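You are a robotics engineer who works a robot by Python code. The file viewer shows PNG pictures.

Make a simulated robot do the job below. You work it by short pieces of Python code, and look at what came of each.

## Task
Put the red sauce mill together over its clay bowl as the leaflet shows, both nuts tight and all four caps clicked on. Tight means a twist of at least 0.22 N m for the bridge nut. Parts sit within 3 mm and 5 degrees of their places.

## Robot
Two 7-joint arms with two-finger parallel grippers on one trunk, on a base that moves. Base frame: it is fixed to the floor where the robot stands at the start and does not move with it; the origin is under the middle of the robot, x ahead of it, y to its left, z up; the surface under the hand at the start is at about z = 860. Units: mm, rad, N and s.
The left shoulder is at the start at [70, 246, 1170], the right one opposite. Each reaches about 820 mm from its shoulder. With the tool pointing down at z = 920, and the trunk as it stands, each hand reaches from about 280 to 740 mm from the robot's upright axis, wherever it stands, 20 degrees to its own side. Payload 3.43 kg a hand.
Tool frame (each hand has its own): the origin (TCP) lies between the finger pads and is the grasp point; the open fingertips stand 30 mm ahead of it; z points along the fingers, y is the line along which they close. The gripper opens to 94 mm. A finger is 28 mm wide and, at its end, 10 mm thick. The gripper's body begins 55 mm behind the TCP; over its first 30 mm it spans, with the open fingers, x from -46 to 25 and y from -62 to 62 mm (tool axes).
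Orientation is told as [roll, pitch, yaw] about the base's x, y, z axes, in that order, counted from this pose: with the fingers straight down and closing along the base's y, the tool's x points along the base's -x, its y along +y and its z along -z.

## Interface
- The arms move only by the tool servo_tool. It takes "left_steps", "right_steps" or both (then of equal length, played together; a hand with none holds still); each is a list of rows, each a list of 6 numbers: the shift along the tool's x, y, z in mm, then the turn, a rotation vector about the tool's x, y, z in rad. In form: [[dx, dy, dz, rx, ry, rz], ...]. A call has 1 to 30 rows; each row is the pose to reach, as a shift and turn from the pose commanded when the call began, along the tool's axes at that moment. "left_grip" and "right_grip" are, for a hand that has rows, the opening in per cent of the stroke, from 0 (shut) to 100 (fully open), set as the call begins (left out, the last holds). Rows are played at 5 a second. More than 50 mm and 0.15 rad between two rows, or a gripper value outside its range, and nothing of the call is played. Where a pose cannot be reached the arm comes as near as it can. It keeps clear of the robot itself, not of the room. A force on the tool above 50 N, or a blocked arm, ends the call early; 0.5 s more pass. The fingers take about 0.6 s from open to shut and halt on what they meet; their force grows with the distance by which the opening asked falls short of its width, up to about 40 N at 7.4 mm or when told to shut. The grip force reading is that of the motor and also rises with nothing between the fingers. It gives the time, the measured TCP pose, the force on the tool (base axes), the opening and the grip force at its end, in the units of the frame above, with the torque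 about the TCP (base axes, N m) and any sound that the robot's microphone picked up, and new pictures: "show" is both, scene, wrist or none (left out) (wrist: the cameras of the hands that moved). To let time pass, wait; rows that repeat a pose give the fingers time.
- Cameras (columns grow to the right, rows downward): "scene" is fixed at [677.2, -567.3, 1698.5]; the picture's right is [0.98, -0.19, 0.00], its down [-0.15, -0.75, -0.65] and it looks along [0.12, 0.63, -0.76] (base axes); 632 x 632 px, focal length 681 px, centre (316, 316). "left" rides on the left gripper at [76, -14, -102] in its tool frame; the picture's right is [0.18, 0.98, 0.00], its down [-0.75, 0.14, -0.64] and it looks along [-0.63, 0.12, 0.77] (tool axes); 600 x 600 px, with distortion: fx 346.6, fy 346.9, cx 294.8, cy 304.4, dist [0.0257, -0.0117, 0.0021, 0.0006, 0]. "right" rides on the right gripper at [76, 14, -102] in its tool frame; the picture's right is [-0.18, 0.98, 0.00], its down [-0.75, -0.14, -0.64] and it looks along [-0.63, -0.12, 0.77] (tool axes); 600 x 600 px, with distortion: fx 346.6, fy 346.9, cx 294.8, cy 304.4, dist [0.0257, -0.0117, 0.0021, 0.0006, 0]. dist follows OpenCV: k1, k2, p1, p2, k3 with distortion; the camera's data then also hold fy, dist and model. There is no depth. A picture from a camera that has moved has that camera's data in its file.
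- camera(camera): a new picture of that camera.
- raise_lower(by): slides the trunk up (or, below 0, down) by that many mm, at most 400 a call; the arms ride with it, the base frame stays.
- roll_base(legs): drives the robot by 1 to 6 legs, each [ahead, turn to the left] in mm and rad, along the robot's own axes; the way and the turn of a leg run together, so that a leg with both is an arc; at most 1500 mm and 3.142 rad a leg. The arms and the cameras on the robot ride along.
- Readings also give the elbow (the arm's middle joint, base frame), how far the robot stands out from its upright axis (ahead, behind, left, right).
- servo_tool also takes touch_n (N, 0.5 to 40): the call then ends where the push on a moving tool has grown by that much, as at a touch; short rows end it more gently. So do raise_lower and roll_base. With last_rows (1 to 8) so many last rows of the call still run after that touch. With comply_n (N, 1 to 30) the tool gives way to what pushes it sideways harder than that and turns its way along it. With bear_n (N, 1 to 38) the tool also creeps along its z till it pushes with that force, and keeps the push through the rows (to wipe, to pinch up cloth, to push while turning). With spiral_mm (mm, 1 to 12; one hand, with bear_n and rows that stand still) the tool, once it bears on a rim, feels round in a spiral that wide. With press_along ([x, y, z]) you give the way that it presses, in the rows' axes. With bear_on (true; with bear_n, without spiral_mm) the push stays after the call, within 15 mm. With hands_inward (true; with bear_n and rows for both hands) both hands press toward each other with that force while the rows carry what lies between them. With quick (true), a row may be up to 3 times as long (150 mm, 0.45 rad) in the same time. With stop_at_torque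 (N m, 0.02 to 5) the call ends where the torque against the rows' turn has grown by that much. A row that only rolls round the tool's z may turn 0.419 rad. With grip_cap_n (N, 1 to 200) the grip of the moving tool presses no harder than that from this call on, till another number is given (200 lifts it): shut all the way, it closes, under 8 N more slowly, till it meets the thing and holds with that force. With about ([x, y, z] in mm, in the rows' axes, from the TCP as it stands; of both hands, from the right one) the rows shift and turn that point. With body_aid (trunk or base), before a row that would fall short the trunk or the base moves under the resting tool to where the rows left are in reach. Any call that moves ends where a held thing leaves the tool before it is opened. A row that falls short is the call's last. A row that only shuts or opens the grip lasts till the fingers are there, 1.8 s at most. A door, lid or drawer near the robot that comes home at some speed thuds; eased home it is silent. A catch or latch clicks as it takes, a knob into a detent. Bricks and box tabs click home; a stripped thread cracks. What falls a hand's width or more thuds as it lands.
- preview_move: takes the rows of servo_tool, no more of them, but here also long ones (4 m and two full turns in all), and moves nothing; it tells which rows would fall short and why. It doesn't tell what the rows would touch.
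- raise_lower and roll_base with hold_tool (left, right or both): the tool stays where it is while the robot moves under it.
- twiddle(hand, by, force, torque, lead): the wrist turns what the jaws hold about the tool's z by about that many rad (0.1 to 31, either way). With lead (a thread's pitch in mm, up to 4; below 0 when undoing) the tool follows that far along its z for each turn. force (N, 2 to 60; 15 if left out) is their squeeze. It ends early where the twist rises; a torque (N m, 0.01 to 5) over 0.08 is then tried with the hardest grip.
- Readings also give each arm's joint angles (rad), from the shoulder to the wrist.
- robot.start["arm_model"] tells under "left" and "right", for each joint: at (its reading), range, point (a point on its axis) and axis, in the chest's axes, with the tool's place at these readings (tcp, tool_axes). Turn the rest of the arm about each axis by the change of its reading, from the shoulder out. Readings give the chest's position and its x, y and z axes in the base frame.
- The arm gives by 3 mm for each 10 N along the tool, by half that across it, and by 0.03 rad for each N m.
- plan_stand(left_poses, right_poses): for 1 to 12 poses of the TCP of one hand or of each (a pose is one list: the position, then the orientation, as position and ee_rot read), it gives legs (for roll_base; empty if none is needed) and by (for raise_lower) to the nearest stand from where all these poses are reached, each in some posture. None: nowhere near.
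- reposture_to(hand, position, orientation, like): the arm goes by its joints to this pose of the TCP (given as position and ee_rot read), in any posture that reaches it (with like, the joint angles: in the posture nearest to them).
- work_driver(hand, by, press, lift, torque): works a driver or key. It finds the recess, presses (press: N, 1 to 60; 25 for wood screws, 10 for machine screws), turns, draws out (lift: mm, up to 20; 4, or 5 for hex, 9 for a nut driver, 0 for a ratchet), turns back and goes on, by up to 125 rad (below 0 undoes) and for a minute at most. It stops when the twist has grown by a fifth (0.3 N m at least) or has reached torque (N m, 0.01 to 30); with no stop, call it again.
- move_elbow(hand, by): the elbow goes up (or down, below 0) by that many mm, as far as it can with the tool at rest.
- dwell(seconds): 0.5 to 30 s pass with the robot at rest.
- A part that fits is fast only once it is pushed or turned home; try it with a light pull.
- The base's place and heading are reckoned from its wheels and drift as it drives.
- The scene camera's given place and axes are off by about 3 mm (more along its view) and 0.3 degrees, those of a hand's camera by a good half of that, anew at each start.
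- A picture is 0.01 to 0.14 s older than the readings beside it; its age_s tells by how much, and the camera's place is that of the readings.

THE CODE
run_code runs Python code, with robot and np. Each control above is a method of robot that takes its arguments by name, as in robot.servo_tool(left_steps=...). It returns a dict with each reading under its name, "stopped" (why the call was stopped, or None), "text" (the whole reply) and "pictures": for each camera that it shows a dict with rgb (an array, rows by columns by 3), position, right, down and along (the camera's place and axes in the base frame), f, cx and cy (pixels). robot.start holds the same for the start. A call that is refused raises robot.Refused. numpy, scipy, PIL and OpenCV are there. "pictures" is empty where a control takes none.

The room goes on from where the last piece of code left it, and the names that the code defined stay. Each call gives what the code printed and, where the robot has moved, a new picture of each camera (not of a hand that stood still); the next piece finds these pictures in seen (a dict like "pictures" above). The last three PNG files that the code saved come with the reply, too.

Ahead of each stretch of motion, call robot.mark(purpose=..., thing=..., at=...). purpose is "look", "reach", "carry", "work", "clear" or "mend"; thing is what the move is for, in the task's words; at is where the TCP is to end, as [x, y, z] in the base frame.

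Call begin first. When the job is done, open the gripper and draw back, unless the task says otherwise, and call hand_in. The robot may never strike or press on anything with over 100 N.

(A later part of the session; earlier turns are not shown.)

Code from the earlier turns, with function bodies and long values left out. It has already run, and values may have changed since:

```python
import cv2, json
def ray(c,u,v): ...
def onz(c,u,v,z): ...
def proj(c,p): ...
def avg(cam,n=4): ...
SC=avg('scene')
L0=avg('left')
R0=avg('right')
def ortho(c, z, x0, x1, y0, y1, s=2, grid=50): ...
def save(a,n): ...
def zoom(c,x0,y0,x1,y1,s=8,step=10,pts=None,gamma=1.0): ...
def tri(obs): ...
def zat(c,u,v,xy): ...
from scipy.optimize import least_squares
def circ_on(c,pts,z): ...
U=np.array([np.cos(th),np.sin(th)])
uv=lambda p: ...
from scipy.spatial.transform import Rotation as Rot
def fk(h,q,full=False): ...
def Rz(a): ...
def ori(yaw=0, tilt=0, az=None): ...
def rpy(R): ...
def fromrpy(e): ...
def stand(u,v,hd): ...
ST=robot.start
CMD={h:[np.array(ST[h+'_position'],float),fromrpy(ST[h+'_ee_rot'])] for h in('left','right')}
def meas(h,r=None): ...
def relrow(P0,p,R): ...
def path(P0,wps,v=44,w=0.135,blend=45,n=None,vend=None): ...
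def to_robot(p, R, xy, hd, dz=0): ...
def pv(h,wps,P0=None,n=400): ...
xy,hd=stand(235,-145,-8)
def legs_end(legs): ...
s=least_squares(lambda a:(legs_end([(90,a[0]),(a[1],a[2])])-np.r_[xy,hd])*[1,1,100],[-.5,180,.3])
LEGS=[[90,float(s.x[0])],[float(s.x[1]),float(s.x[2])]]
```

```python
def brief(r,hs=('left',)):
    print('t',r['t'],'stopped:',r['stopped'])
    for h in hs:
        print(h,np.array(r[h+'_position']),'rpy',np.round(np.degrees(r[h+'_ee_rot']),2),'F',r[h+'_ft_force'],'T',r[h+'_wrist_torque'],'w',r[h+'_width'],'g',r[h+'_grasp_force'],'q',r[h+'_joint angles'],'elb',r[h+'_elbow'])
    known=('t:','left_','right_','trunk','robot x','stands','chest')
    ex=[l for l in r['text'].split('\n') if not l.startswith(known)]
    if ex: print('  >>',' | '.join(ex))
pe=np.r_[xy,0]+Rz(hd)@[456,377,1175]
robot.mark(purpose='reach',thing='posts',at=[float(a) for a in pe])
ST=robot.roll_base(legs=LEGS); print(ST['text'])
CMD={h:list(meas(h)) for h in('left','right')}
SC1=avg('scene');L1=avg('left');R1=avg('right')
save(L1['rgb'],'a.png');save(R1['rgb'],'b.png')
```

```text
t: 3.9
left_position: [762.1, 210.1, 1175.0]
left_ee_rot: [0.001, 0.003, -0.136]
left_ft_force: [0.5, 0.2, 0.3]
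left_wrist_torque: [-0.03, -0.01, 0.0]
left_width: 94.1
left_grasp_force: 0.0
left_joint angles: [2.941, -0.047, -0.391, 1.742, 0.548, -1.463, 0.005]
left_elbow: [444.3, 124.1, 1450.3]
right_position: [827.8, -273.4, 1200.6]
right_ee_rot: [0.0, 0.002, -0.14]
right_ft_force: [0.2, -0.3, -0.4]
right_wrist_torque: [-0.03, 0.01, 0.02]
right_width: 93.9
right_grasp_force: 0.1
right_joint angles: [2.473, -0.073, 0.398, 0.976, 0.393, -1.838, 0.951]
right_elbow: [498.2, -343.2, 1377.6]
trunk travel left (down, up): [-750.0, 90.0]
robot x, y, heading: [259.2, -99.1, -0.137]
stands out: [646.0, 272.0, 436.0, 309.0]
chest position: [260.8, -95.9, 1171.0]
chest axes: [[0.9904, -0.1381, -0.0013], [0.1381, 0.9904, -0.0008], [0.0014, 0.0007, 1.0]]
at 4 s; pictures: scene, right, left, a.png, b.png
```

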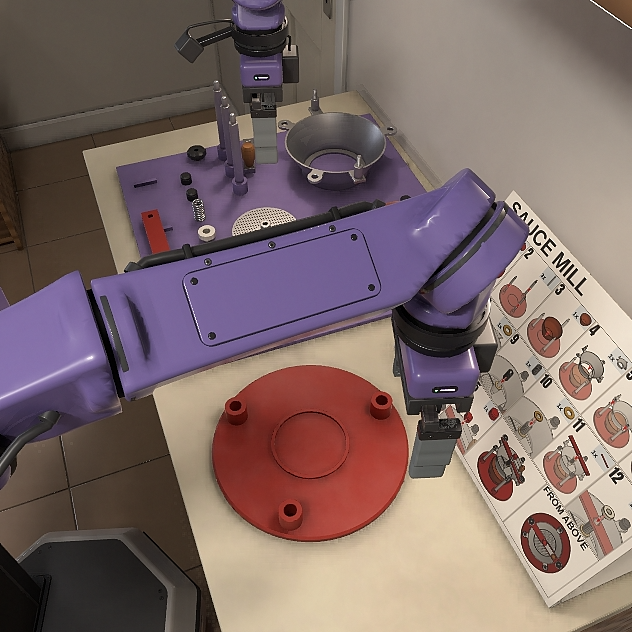

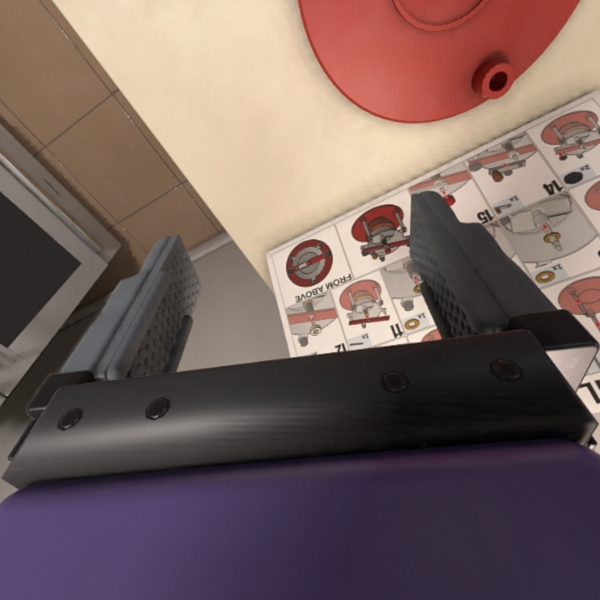

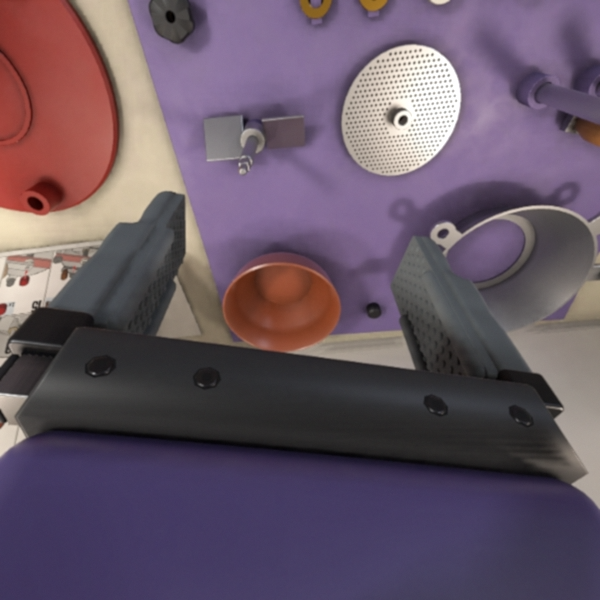

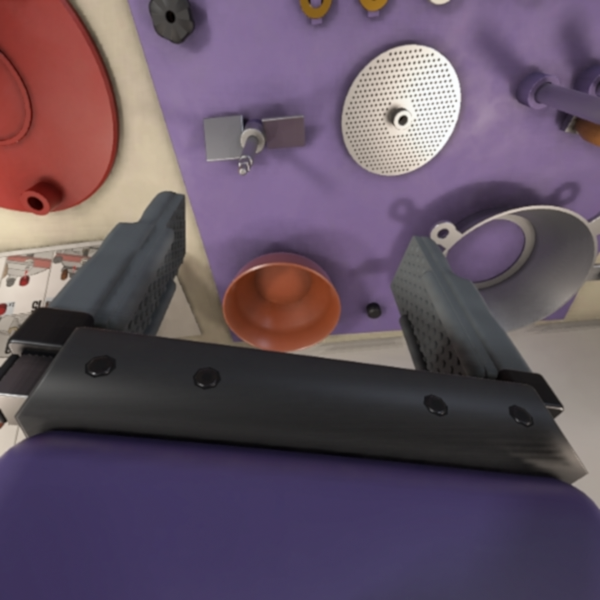

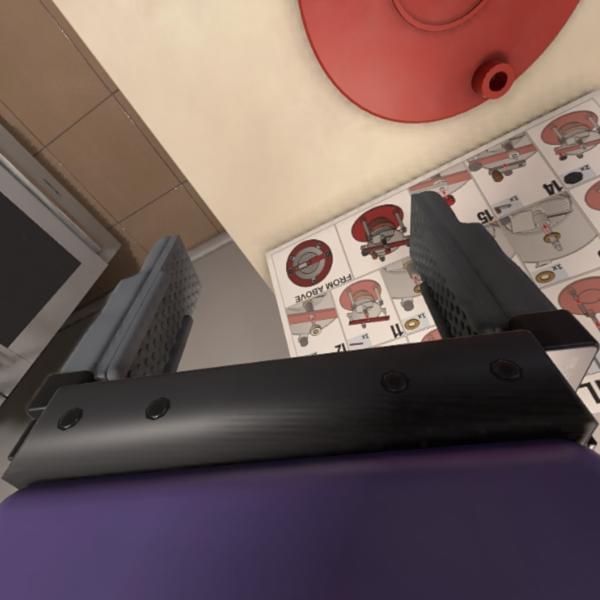

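```python
LOG=[]
def servo(lp=None,rp=None,lg=None,rg=None,quiet=False,**kw):
    global ST
    a={}
    for h,p,g in(('left',lp,lg),('right',rp,rg)):
        if p is not None:
            a[h+'_steps']=[relrow(CMD[h],*x) for x in p]
            if g is not None: a[h+'_grip']=float(np.clip(g/94*100,0,100))
    r=robot.servo_tool(**a,**kw); ST=r
    hs=[h for h,p in(('left',lp),('right',rp)) if p is not None]
    for h,p in(('left',lp),('right',rp)):
        if p is None: continue
        if r['stopped'] is None and not any(k in kw for k in('bear_n','comply_n')): CMD[h]=[p[-1][0].copy(),p[-1][1].copy()]
        else: CMD[h]=list(meas(h))
        m=meas(h); LOG.append((h,p[-1],r))
        if not quiet: print(h,'rows',len(p),'err',m[0]-p[-1][0],np.degrees(Rot.from_matrix(m[1]@p[-1][1].T).as_rotvec()))
    if not quiet: brief(r,hs)
    return r
def go(h,wps,g=None,check=True,v=44,w=0.135,blend=45,**kw):
    p=path(CMD[h],wps,v,w,blend)
    assert len(p)<=30,len(p)
    if check:
        t=pv(h,p)
        if not t.startswith('every row'): raise Exception(t)
    return servo(lp=p,lg=g,**kw) if h=='left' else servo(rp=p,rg=g,**kw)
Rpark=ori(80,55); cam=np.array([680,-540,1110.]); Ppark=cam-Rpark@[76,14,-102]
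Rmid=ori(15,42); Pmid=np.array([800,-350,1170.])
print(Ppark,pv('right',path(CMD['right'],[(Pmid,Rmid),(Ppark,Rpark)])))
pl=path(CMD['left'],[((729,445,1105),ori(8.5))]); pr=path(CMD['right'],[(Pmid,Rmid)]); n=max(len(pl),len(pr))
pl=path(CMD['left'],[((729,445,1105),ori(8.5))],n=n); pr=path(CMD['right'],[(Pmid,Rmid)],n=n)
print(n,pv('left',pl),pv('right',pr))
```

```text
[ 715.87 -417.22 1113.75] every row is in reach
8 every row is in reach every row is in reach
at 4 s; pictures: scene
```

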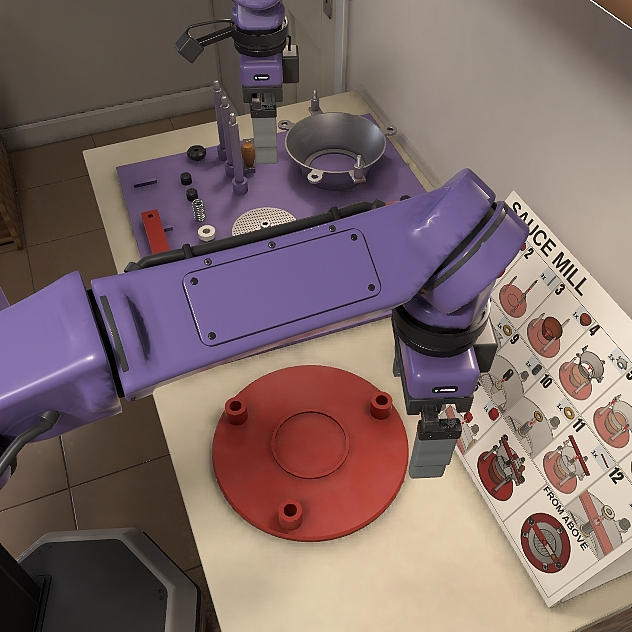

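```python
robot.mark(purpose='reach',thing='post',at=[729,445,1105])
servo(lp=pl,rp=pr)
L2=avg('left');R2=avg('right')
def flat(c,s=4):
    a=np.array([919.46,43.77,860]);b=np.array([997.54,-368.86,860]);cc=np.array([1065.72,71.45,1123.38])
    xs=np.arange(0,1,1/(420*s));ys=np.arange(1,0,-1/(302*s));X,Y=np.meshgrid(xs,ys)
    Pn=a+X[...,None]*(b-a)+Y[...,None]*(cc-a)
    q=proj(c,Pn.reshape(-1,3)).reshape(X.shape+(2,)).astype(np.float32)
    return cv2.remap(c['rgb'],q[...,0],q[...,1],cv2.INTER_CUBIC)
save(flat(R2),'a.png')
```

```text
left rows 8 err [-2.7  0.2  0.4] [ 0.01 -0.06 -0.42]
right rows 8 err [-2.3 -0.7  1.2] [ 0.09 -0.15  0.05]
t 6.0 stopped: None
left [ 726.3  445.2 1105.4] rpy [ 0.   -0.06  8.08] F [0.1, -0.4, 0.1] T [0.0, -0.02, -0.03] w 94.1 g 0.0 q [2.698, 0.26, -0.874, 1.531, 0.578, -1.344, -0.314] elb [508.2, 213.6, 1406.7]
right [ 797.7 -350.7 1171.2] rpy [  0.06 -42.17  15.01] F [-0.2, 0.2, 0.2] T [-0.02, 0.02, -0.06] w 93.9 g 0.0 q [2.922, 0.36, 0.272, 1.925, -0.337, -0.457, 0.127] elb [368.4, -455.0, 1429.0]
  >> left joints allow a turn about the tool's z of: [2.967, -3.491] | right joints allow a turn about the tool's z of: [3.316, -3.84]
at 6 s; pictures: scene, right, left, a.png
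```

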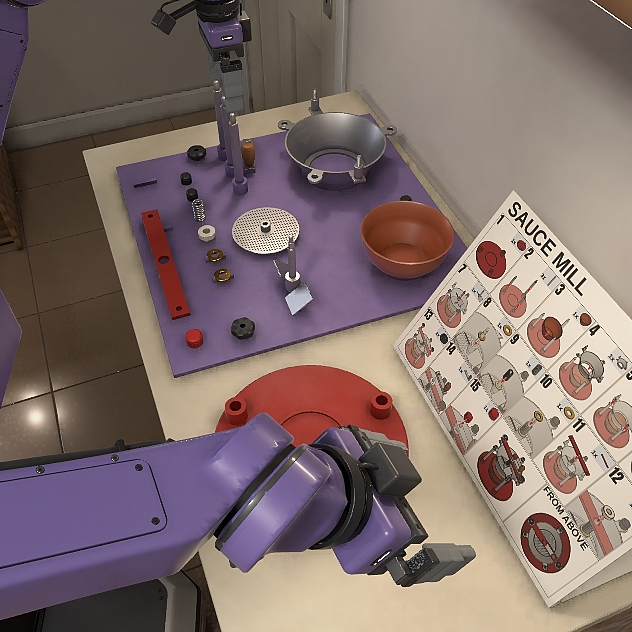

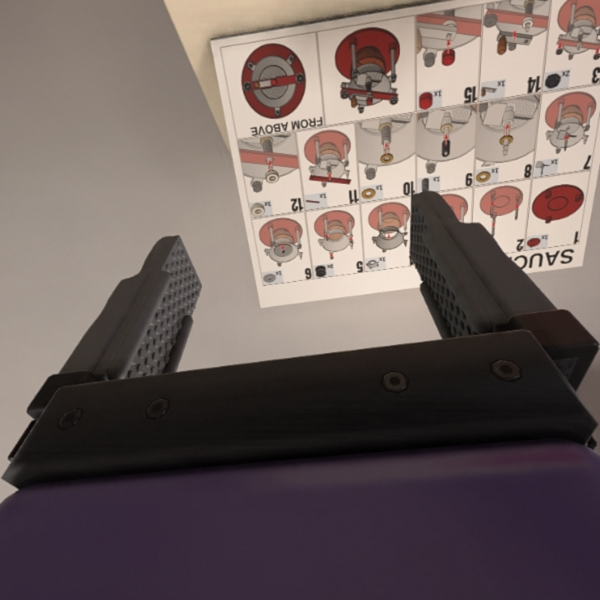

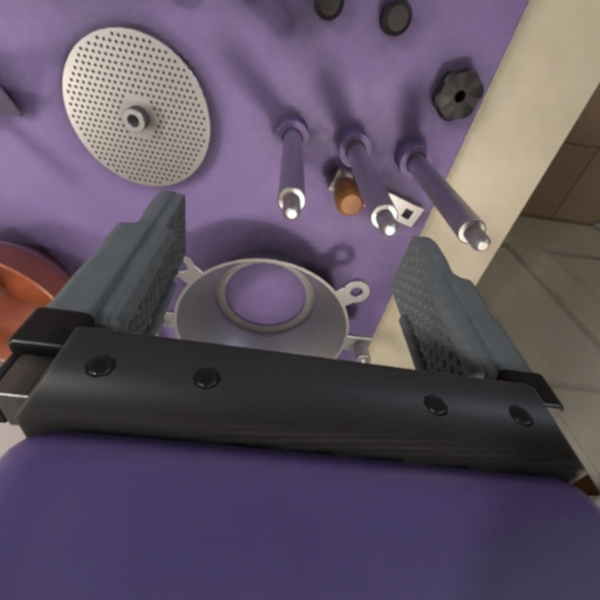

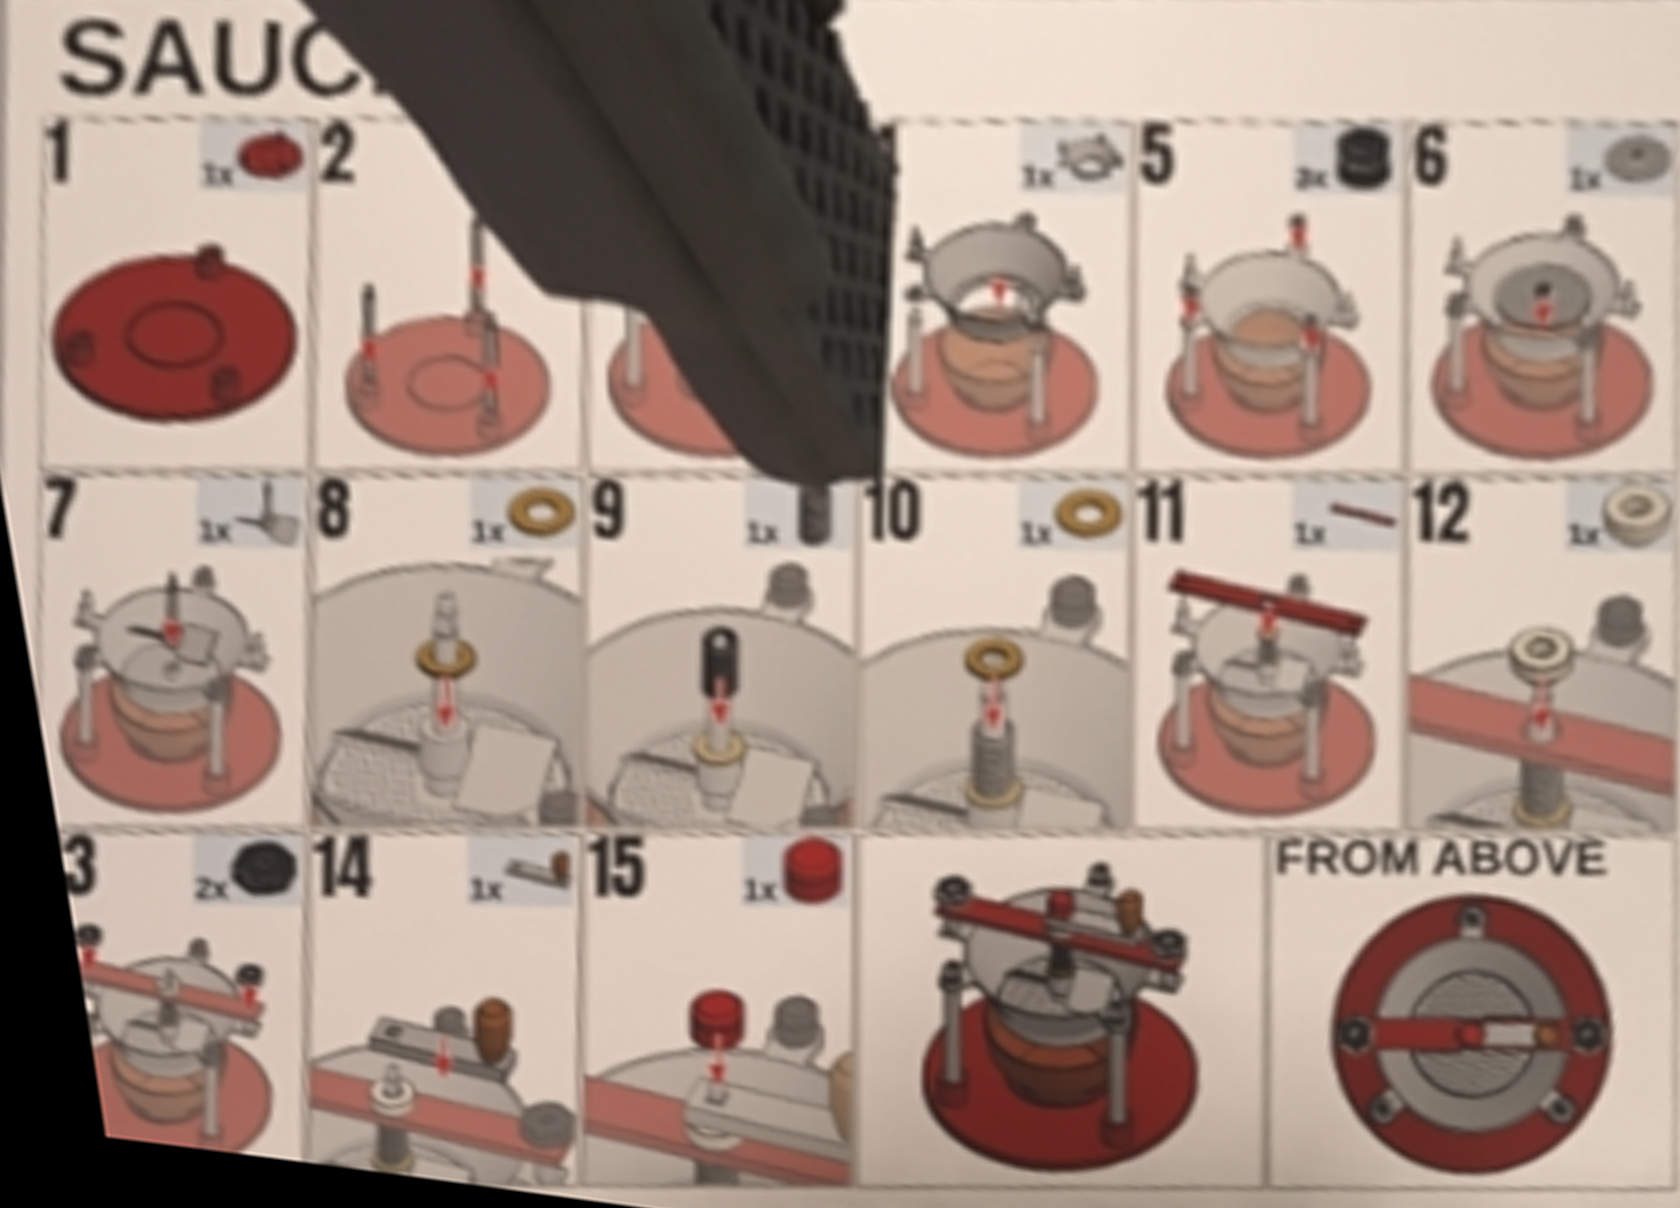

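```python
def camR(c): return np.stack([c['right'],c['down'],c['along']],1)
def fkw(h,r):
    T,A=fk(h,r[h+'_joint angles']); C=np.array(r['chest axes']).T
    return C@T+np.array(r['chest position']),C@A
def rel(h,c,r):
    p,R=meas(h,r); return R.T@(c['position']-p),np.degrees(Rot.from_matrix(R.T@camR(c)).as_euler('xyz'))
print('L0',*rel('left',L0,robot.start));print('L2',*rel('left',L2,ST));print('R0',*rel('right',R0,robot.start));print('R2',*rel('right',R2,ST))
for h in('left','right'):
  for r in(robot.start,ST):
    p,R=fkw(h,r); m=meas(h,r); print(h,p-m[0],np.degrees(Rot.from_matrix(R@m[1].T).as_rotvec()))
print(ST['chest position'],ST['chest axes'],ST['robot x, y, heading'])
for i in range(3):
    r=robot.camera(camera='left'); print(r['pictures']['left']['position'],r['pictures']['left']['right'])
print(L2['position'],seen['left']['position'])
save(zoom(L2,260,0,510,270,6,10,gamma=.85),'a.png')
save(zoom(L1,130,0,480,190,5,10,gamma=.85),'b.png')
save(zoom(L1,210,180,600,360,4.5,10,gamma=.85),'c.png')
```

```text
L0 [  76.2   -16.   -103.91] [-40.02   0.06  79.41]
L2 [  75.53  -14.82 -103.38] [-39.92   0.05  79.36]
R0 [  77.     13.8  -101.69] [-39.91   0.14 100.58]
R2 [  76.93   13.99 -102.59] [-39.8    0.07 100.62]
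left [ 0.28 -1.27  0.72] [ 0.05 -0.05 -0.05]
left [-0.47 -0.79  0.5 ] [0.01 0.06 0.04]
right [ 0.38 -0.05 -0.15] [0.07 0.09 0.03]
right [-0.52 -1.3   0.48] [-0.01  0.06  0.04]
[259.4, -96.9, 1170.2] [[0.9904, -0.138, -0.0002], [0.138, 0.9904, -0.0002], [0.0002, 0.0002, 1.0]] [259.1, -99.1, -0.137]
[ 653.5  419.9 1208.7] [-0.32  0.95  0.  ]
[ 653.5  419.9 1208.7] [-0.32  0.95  0.  ]
[ 653.5  419.9 1208.7] [-0.32  0.95  0.  ]
[ 653.5  419.9 1208.7] [ 653.5  419.9 1208.7]
at 6 s; pictures: a.png, b.png, c.png
```

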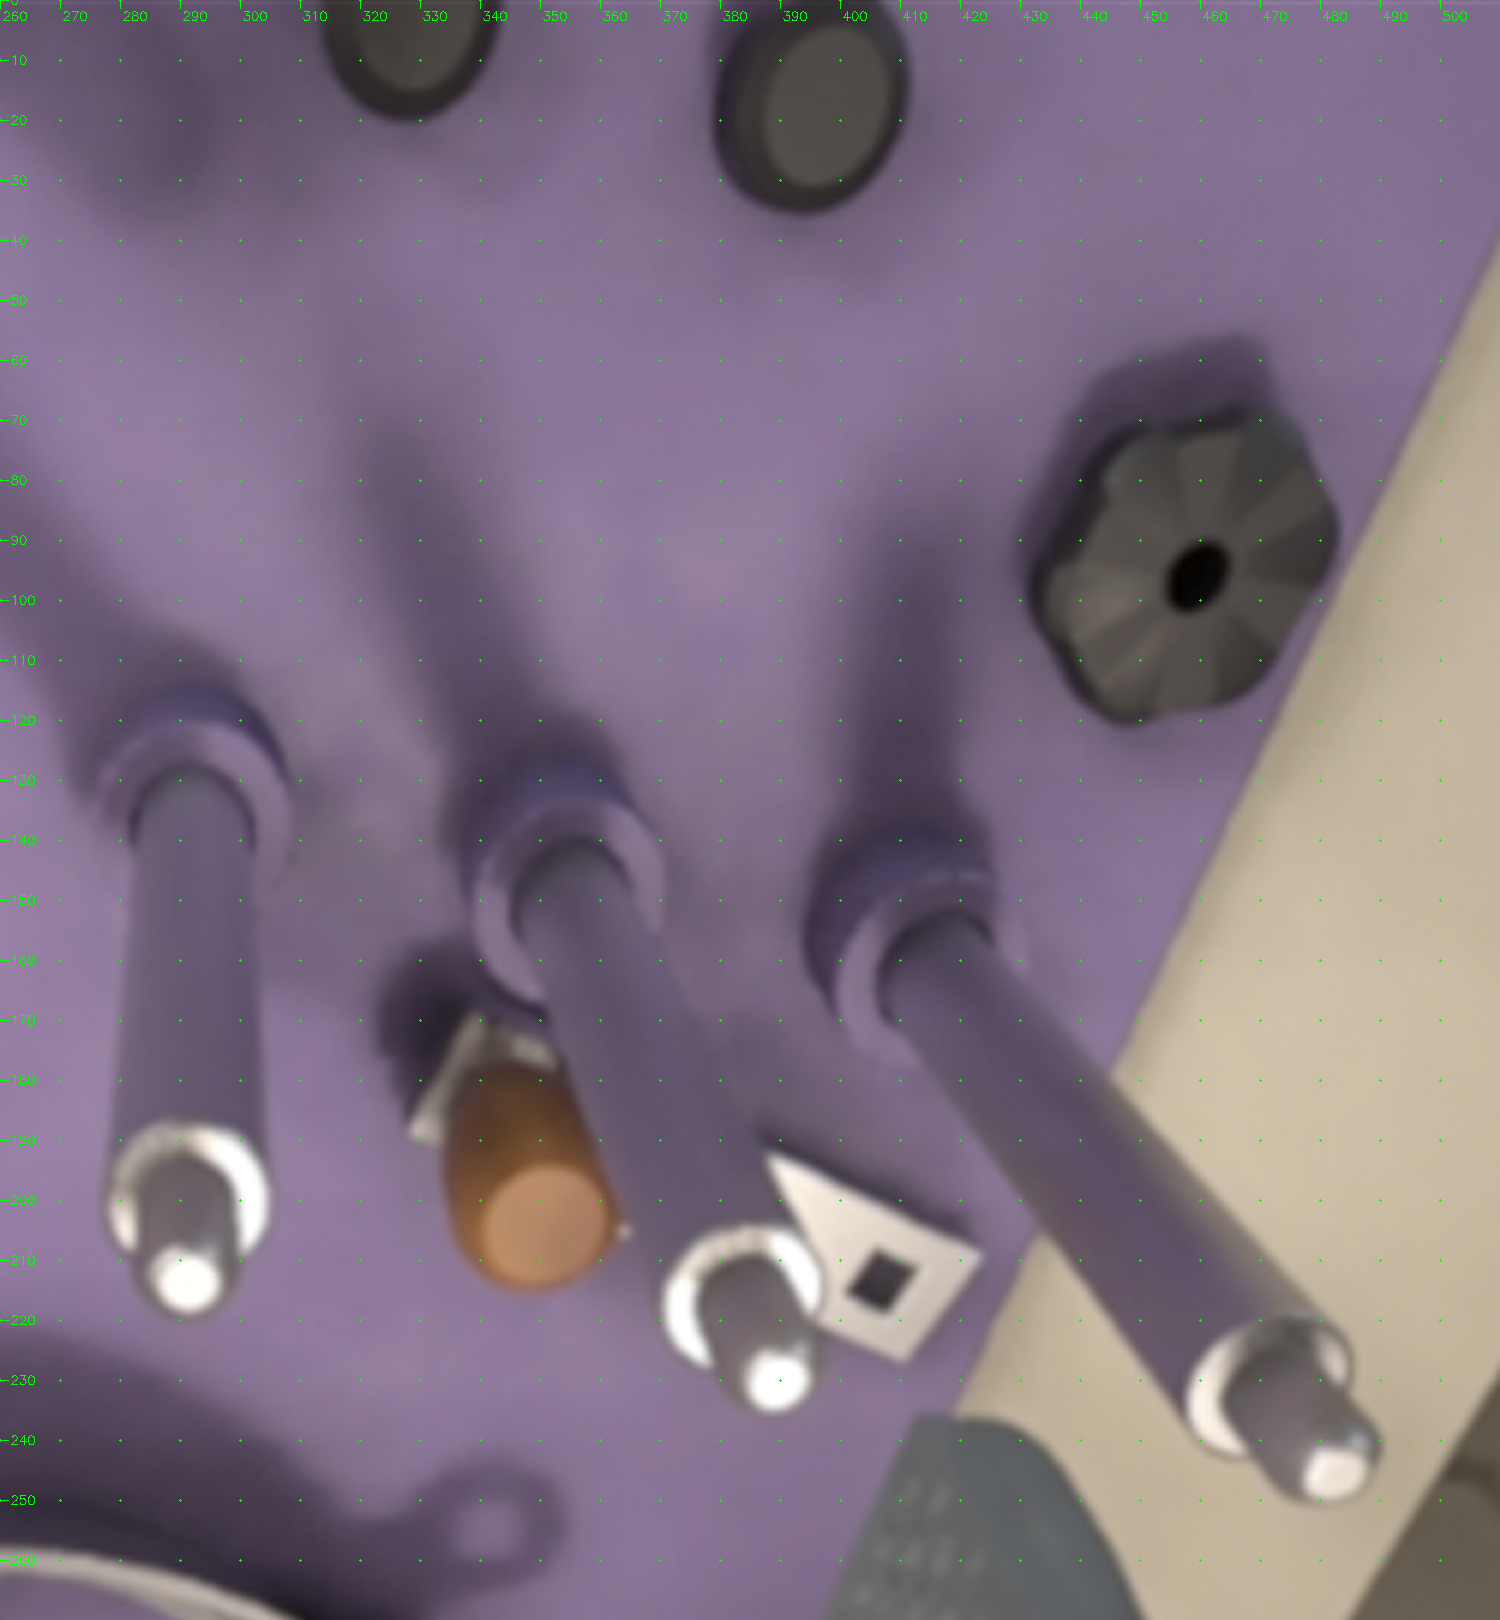

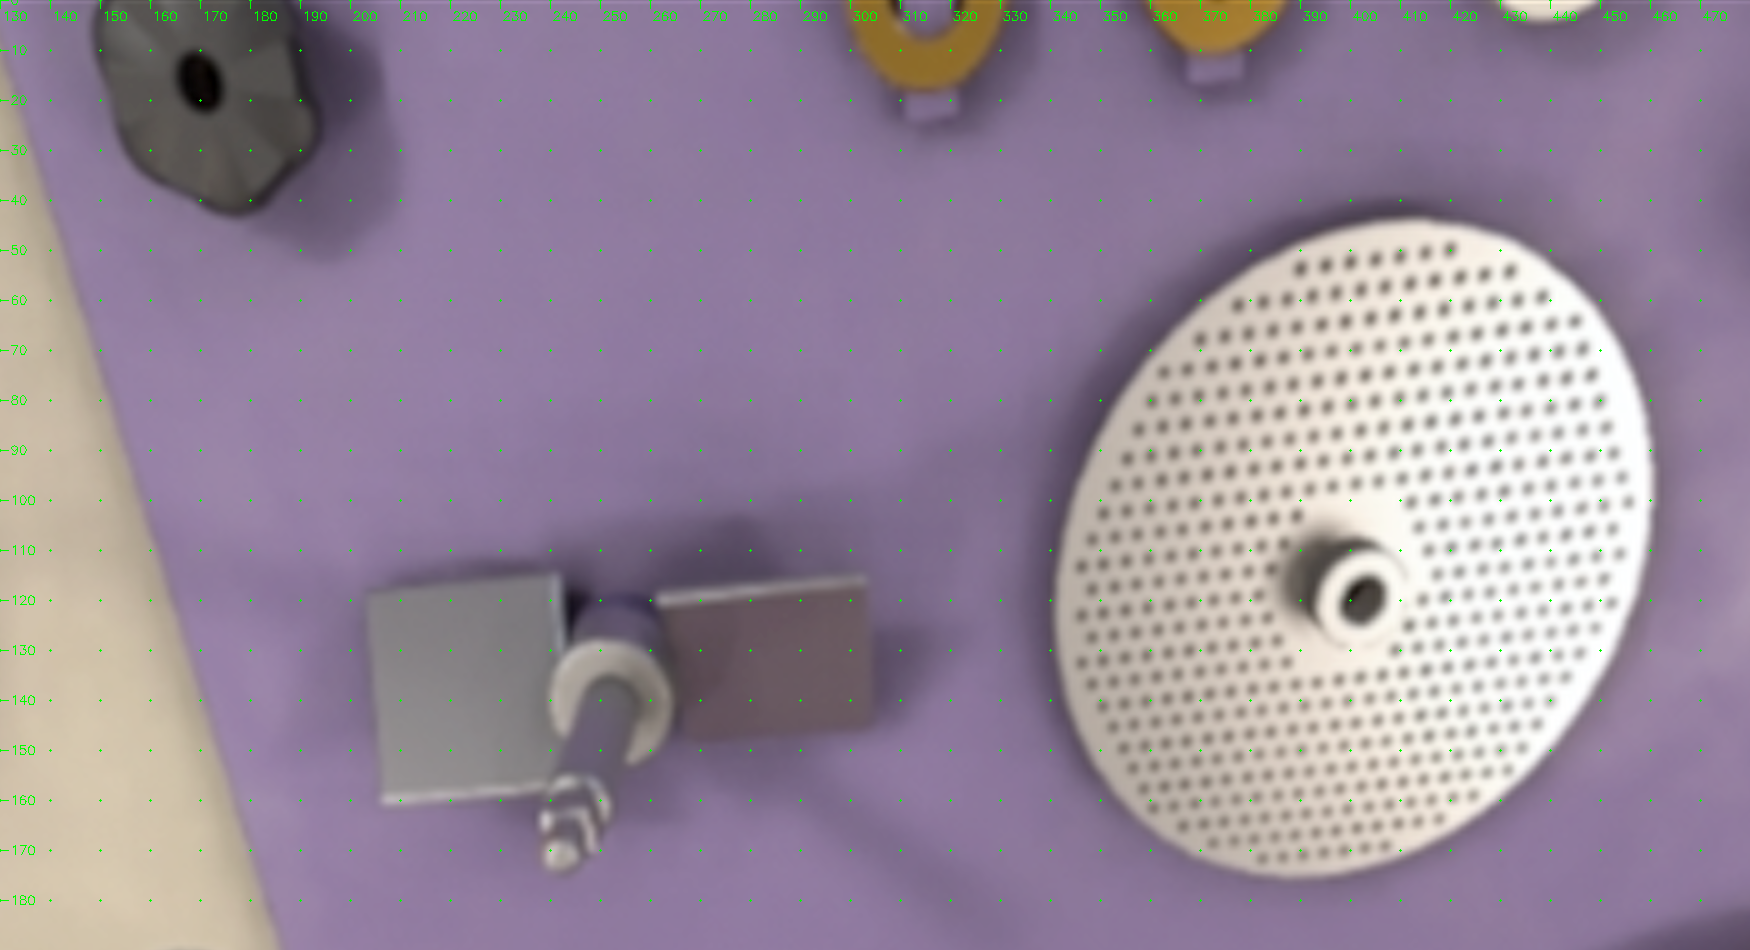

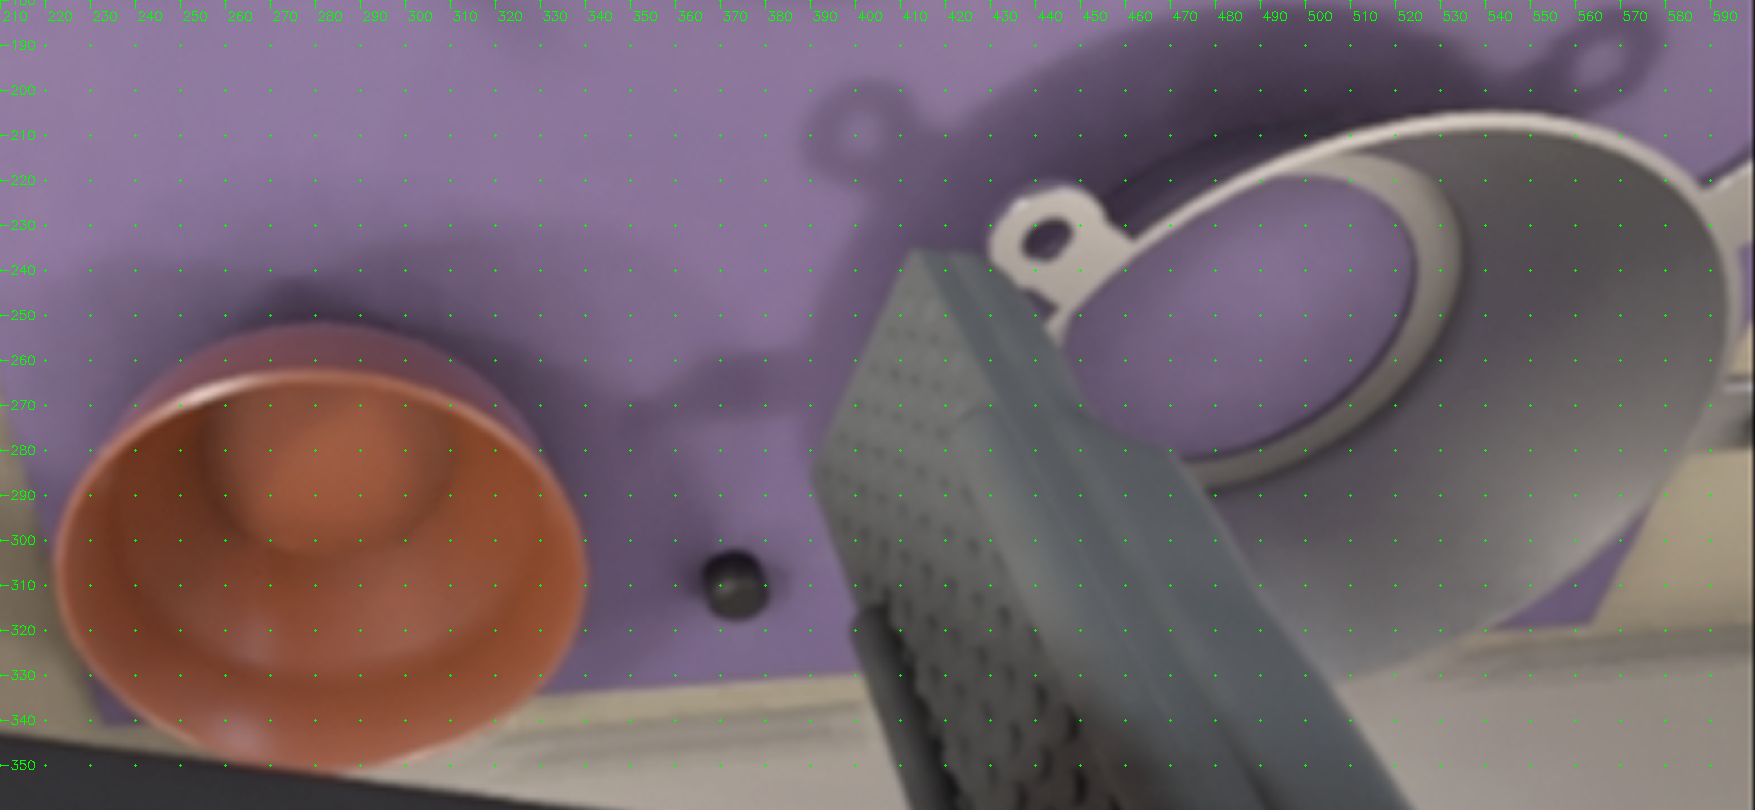

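```python
from scipy.ndimage import map_coordinates, gaussian_filter
def rays(c,uvs):
    uvs=np.atleast_2d(np.array(uvs,float))
    if 'dist' in c:
        K=np.array([[c['f'],0,c['cx']],[0,c['fy'],c['cy']],[0,0,1]])
        xy=cv2.undistortPointsIter(uvs[:,None,:],K,c['dist'],None,None,(3,30,1e-9))[:,0]
    else: xy=(uvs-[c['cx'],c['cy']])/c['f']
    d=c['along']+xy[:,:1]*c['right']+xy[:,1:]*c['down']; return d/np.linalg.norm(d,axis=1,keepdims=True)
def onplane(c,uvs,p0,n=(0,0,1)):
    n=np.array(n,float); d=rays(c,uvs); t=((np.array(p0)-c['position'])@n)/(d@n); return c['position']+d*t[:,None]
def ring(p,r,n=72,a0=0,a1=360,R=None):
    a=np.radians(np.linspace(a0,a1,n,endpoint=(a1-a0<360))); q=np.stack([r*np.cos(a),r*np.sin(a),0*a],1)
    return np.array(p,float)+(q if R is None else q@R.T)
def fitc(c,p,r,sr=2.5,sign=0,arcs=((0,360),),fixr=False,it=3,R=None,ch=None):
    # fit a circle in the plane through p; sign +1: brighter outside, -1: darker outside, 0: any
    im=c['rgb'].astype(float); p=np.array(p,float); Rm=np.eye(3) if R is None else R
    if ch is not None: im=(im@np.array(ch,float))[...,None]
    for k in range(it):
        a=np.concatenate([np.linspace(a0,a1,max(6,int((a1-a0)/5)),endpoint=False) for a0,a1 in arcs]); a=np.radians(a)
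        e=np.stack([np.cos(a),np.sin(a),0*a],1)@Rm.T; tg=np.stack([-np.sin(a),np.cos(a),0*a],1)@Rm.T
        q=proj(c,p+r*e); t=proj(c,p+r*e+.05*tg)-q; nn=np.stack([t[:,1],-t[:,0]],1); nn/=np.linalg.norm(nn,axis=1,keepdims=True)
        nn*=np.sign(((proj(c,p+(r+.05)*e)-q)*nn).sum(1))[:,None]
        s_=sr if k==0 else max(1.3,sr*.6); ss=np.arange(-s_-.6,s_+.61,.1)
        X=q[:,None,:]+ss[None,:,None]*nn[:,None,:]
        pr=np.stack([map_coordinates(im[...,j],[X[...,1],X[...,0]],order=3,mode='nearest') for j in range(im.shape[2])],-1)
        g=pr[:,12:]-pr[:,:-12]; sc=ss[6:-6]
        G=np.linalg.norm(g,axis=2) if sign==0 else sign*g.mean(2)
        i=G.argmax(1); w=G.max(1); ok=(i>0)&(i<len(sc)-1)&(w>.2*np.median(w))&(q>2).all(1)&(q<im.shape[0]-3).all(1)
        E=q[ok]+sc[i[ok],None]*nn[ok]
        Q=(onplane(c,E,p,Rm[:,2])-p)@Rm
        mpp=np.linalg.norm(p-c['position'])/c['f']
        f=lambda x:np.hypot(Q[:,0]-x[0],Q[:,1]-x[1])-(r if fixr else x[2])
        s=least_squares(f,[0,0,r],loss='soft_l1',f_scale=.25*mpp)
        p=p+Rm@[s.x[0],s.x[1],0]; r=r if fixr else s.x[2]
    return dict(p=p,r=r,uv=proj(c,p),rms=float(np.median(np.abs(s.fun))/mpp),n=int(ok.sum()),E=E)
def showfit(c,fs,pad=8,size=300):
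    T=[]
    for f in fs:
        cc=f.get('c',c); E=f['E']; h=max(np.ptp(E[:,0]),np.ptp(E[:,1]))/2+pad; u,v=f['uv']
        z=zoom(cc,u-h,v-h,u+h,v+h,size/(2*h),0,np.vstack([proj(cc,ring(f['p'],f['r'],36,R=f.get('R'))),[f['uv']]]),.8)
        z=cv2.resize(z,(size,size)); cv2.putText(z,f.get('name',''),(3,14),0,.5,(0,255,0),1); T.append(z)
    while len(T)%6 and len(T)>6: T.append(np.zeros_like(T[0]))
    return np.vstack([np.hstack(T[i:i+6]) for i in range(0,len(T),6)])
SHOTS={'S':('scene',SC,0),'L0':('left',L0,0),'R0':('right',R0,0),'L1':('left',L1,1),'R1':('right',R1,1),'L2':('left',L2,1)}
OBS={}; FITS=[]
def obs(name,shot,px,z,r,**kw):
    c=SHOTS[shot][1]; f=fitc(c,onz(c,*px,z),r,**kw); f['c']=c; f['name']=name+' '+shot; FITS.append(f)
    OBS[(name,shot)]=f['uv']; print(name,shot,f['uv'],f['p'],'r %.2f rms %.2f n %d'%(f['r'],f['rms'],f['n'])); return f
for n_,s_,px in [('sockA','S',(234.9,405.4)),('sockA','R0',(351.5,178.4)),('sockB','S',(381.3,399.7)),('sockB','R0',(342.6,310.6)),('sockC','S',(289.9,509.7)),('sockC','R0',(228.1,238.5)),('sockB','R1',(497,82)),('sockB','L1',(35.5,203))]: obs(n_,s_,px,902,8,sign=1)
for n_,s_,px in [('nut1','S',(242.1,325.3)),('nut1','R0',(480.1,174.6)),('nut1','L1',(170,16.5)),('nut1','L0',(64,265)),('nut2','L2',(459.6,96)),('nut2','S',(195.6,149.6))]: obs(n_,s_,px,891,3.7,sign=1,sr=2)
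for n_,s_,px in [('sieve','S',(264.9,223.3)),('sieve','L0',(222.9,327.1)),('sieve','L1',(402.3,119.5)),('sieve','L2',(133,119))]: obs(n_,s_,px,897,4.3,sign=1,sr=2)
for n_,s_,px in [('bush','S',(206.1,230.6)),('bush','L0',(234.9,270.8))]: obs(n_,s_,px,890,6,sign=1,sr=2)
for n_,s_,px in [('br1','S',(178.4,308)),('br1','L0',(105,206.5)),('br1','R0',(559,65)),('br2','L0',(289.6,215))]: obs(n_,s_,px,885,4.7,sign=1,sr=2)
for n_,s_,px in [('lugC','S',(314.6,176.3)),('lugC','L1',(442.7,233.3)),('lugA','S',(284.3,123.7)),('lugA','L2',(356,291.5))]: obs(n_,s_,px,935,5.3,sign=1,sr=2)
save(showfit(None,FITS),'a.png')
```

```text
sockA S [235.   405.47] [665.5  -44.47 902.  ] r 8.21 rms 0.09 n 72
sockA R0 [351.5  178.47] [663.43 -46.53 902.  ] r 8.10 rms 0.09 n 72
sockB S [381.31 399.82] [865.7  -74.11 902.  ] r 8.26 rms 0.10 n 72
sockB R0 [342.67 310.7 ] [863.46 -75.9  902.  ] r 7.74 rms 0.01 n 72
sockC S [289.85 509.71] [ 714.34 -208.4   902.  ] r 8.28 rms 0.07 n 72
sockC R0 [228.22 238.54] [ 711.95 -210.01  902.  ] r 8.01 rms 0.09 n 72
sockB R1 [497.72  81.22] [864.26 -79.82 902.  ] r 8.19 rms 0.04 n 72
sockB L1 [ 34.9  203.09] [861.47 -75.08 902.  ] r 7.74 rms 0.08 n 72
nut1 S [242.16 325.33] [692.95 104.9  891.  ] r 4.05 rms 0.10 n 72
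nut1 R0 [480.13 174.77] [691.63 102.65 891.  ] r 4.01 rms 0.06 n 72
nut1 L1 [169.91  16.37] [692.03 101.95 891.  ] r 3.87 rms 0.06 n 72
nut1 L0 [490.97 750.18] [-12111.93  -6759.83    891.  ] r 14861.74 rms 0.00 n 2
nut2 L2 [459.52  96.1 ] [660.3  559.79 891.  ] r 3.95 rms 0.04 n 72
nut2 S [195.66 149.56] [658.32 564.55 891.  ] r 3.67 rms 0.11 n 72
sieve S [264.8  223.15] [759.76 321.25 897.  ] r 4.44 rms 0.12 n 72
sieve L0 [222.89 327.2 ] [756.15 317.28 897.  ] r 3.55 rms 0.11 n 72
sieve L1 [402.62 120.08] [760.2 317.2 897. ] r 4.32 rms 0.08 n 72
sieve L2 [132.84 120.54] [759.15 317.65 897.  ] r 4.45 rms 0.09 n 72
bush S [205.98 230.65] [657.41 329.49 890.  ] r 6.41 rms 0.12 n 72
bush L0 [235.05 270.98] [654.43 327.1  890.  ] r 6.02 rms 0.10 n 72
br1 S [178.44 307.98] [598.67 164.41 885.  ] r 4.84 rms 0.12 n 72
br1 L0 [105.1  205.92] [592.55 167.94 885.  ] r 4.23 rms 0.07 n 72
br1 R0 [558.17  64.36] [595.22 163.82 885.  ] r 4.83 rms 0.01 n 72
br2 L0 [289.63 215.08] [563.35 385.93 885.  ] r 4.30 rms 0.09 n 72
lugC S [314.21 176.23] [859.63 384.32 935.  ] r 5.76 rms 0.20 n 72
lugC L1 [442.64 233.24] [860.59 376.98 935.  ] r 5.75 rms 0.09 n 72
lugA S [284.37 122.56] [834.23 556.3  935.  ] r 3.25 rms 0.12 n 64
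lugA L2 [355.92 291.41] [835.24 546.06 935.  ] r 5.77 rms 0.21 n 72
at 6 s; pictures: a.png
```

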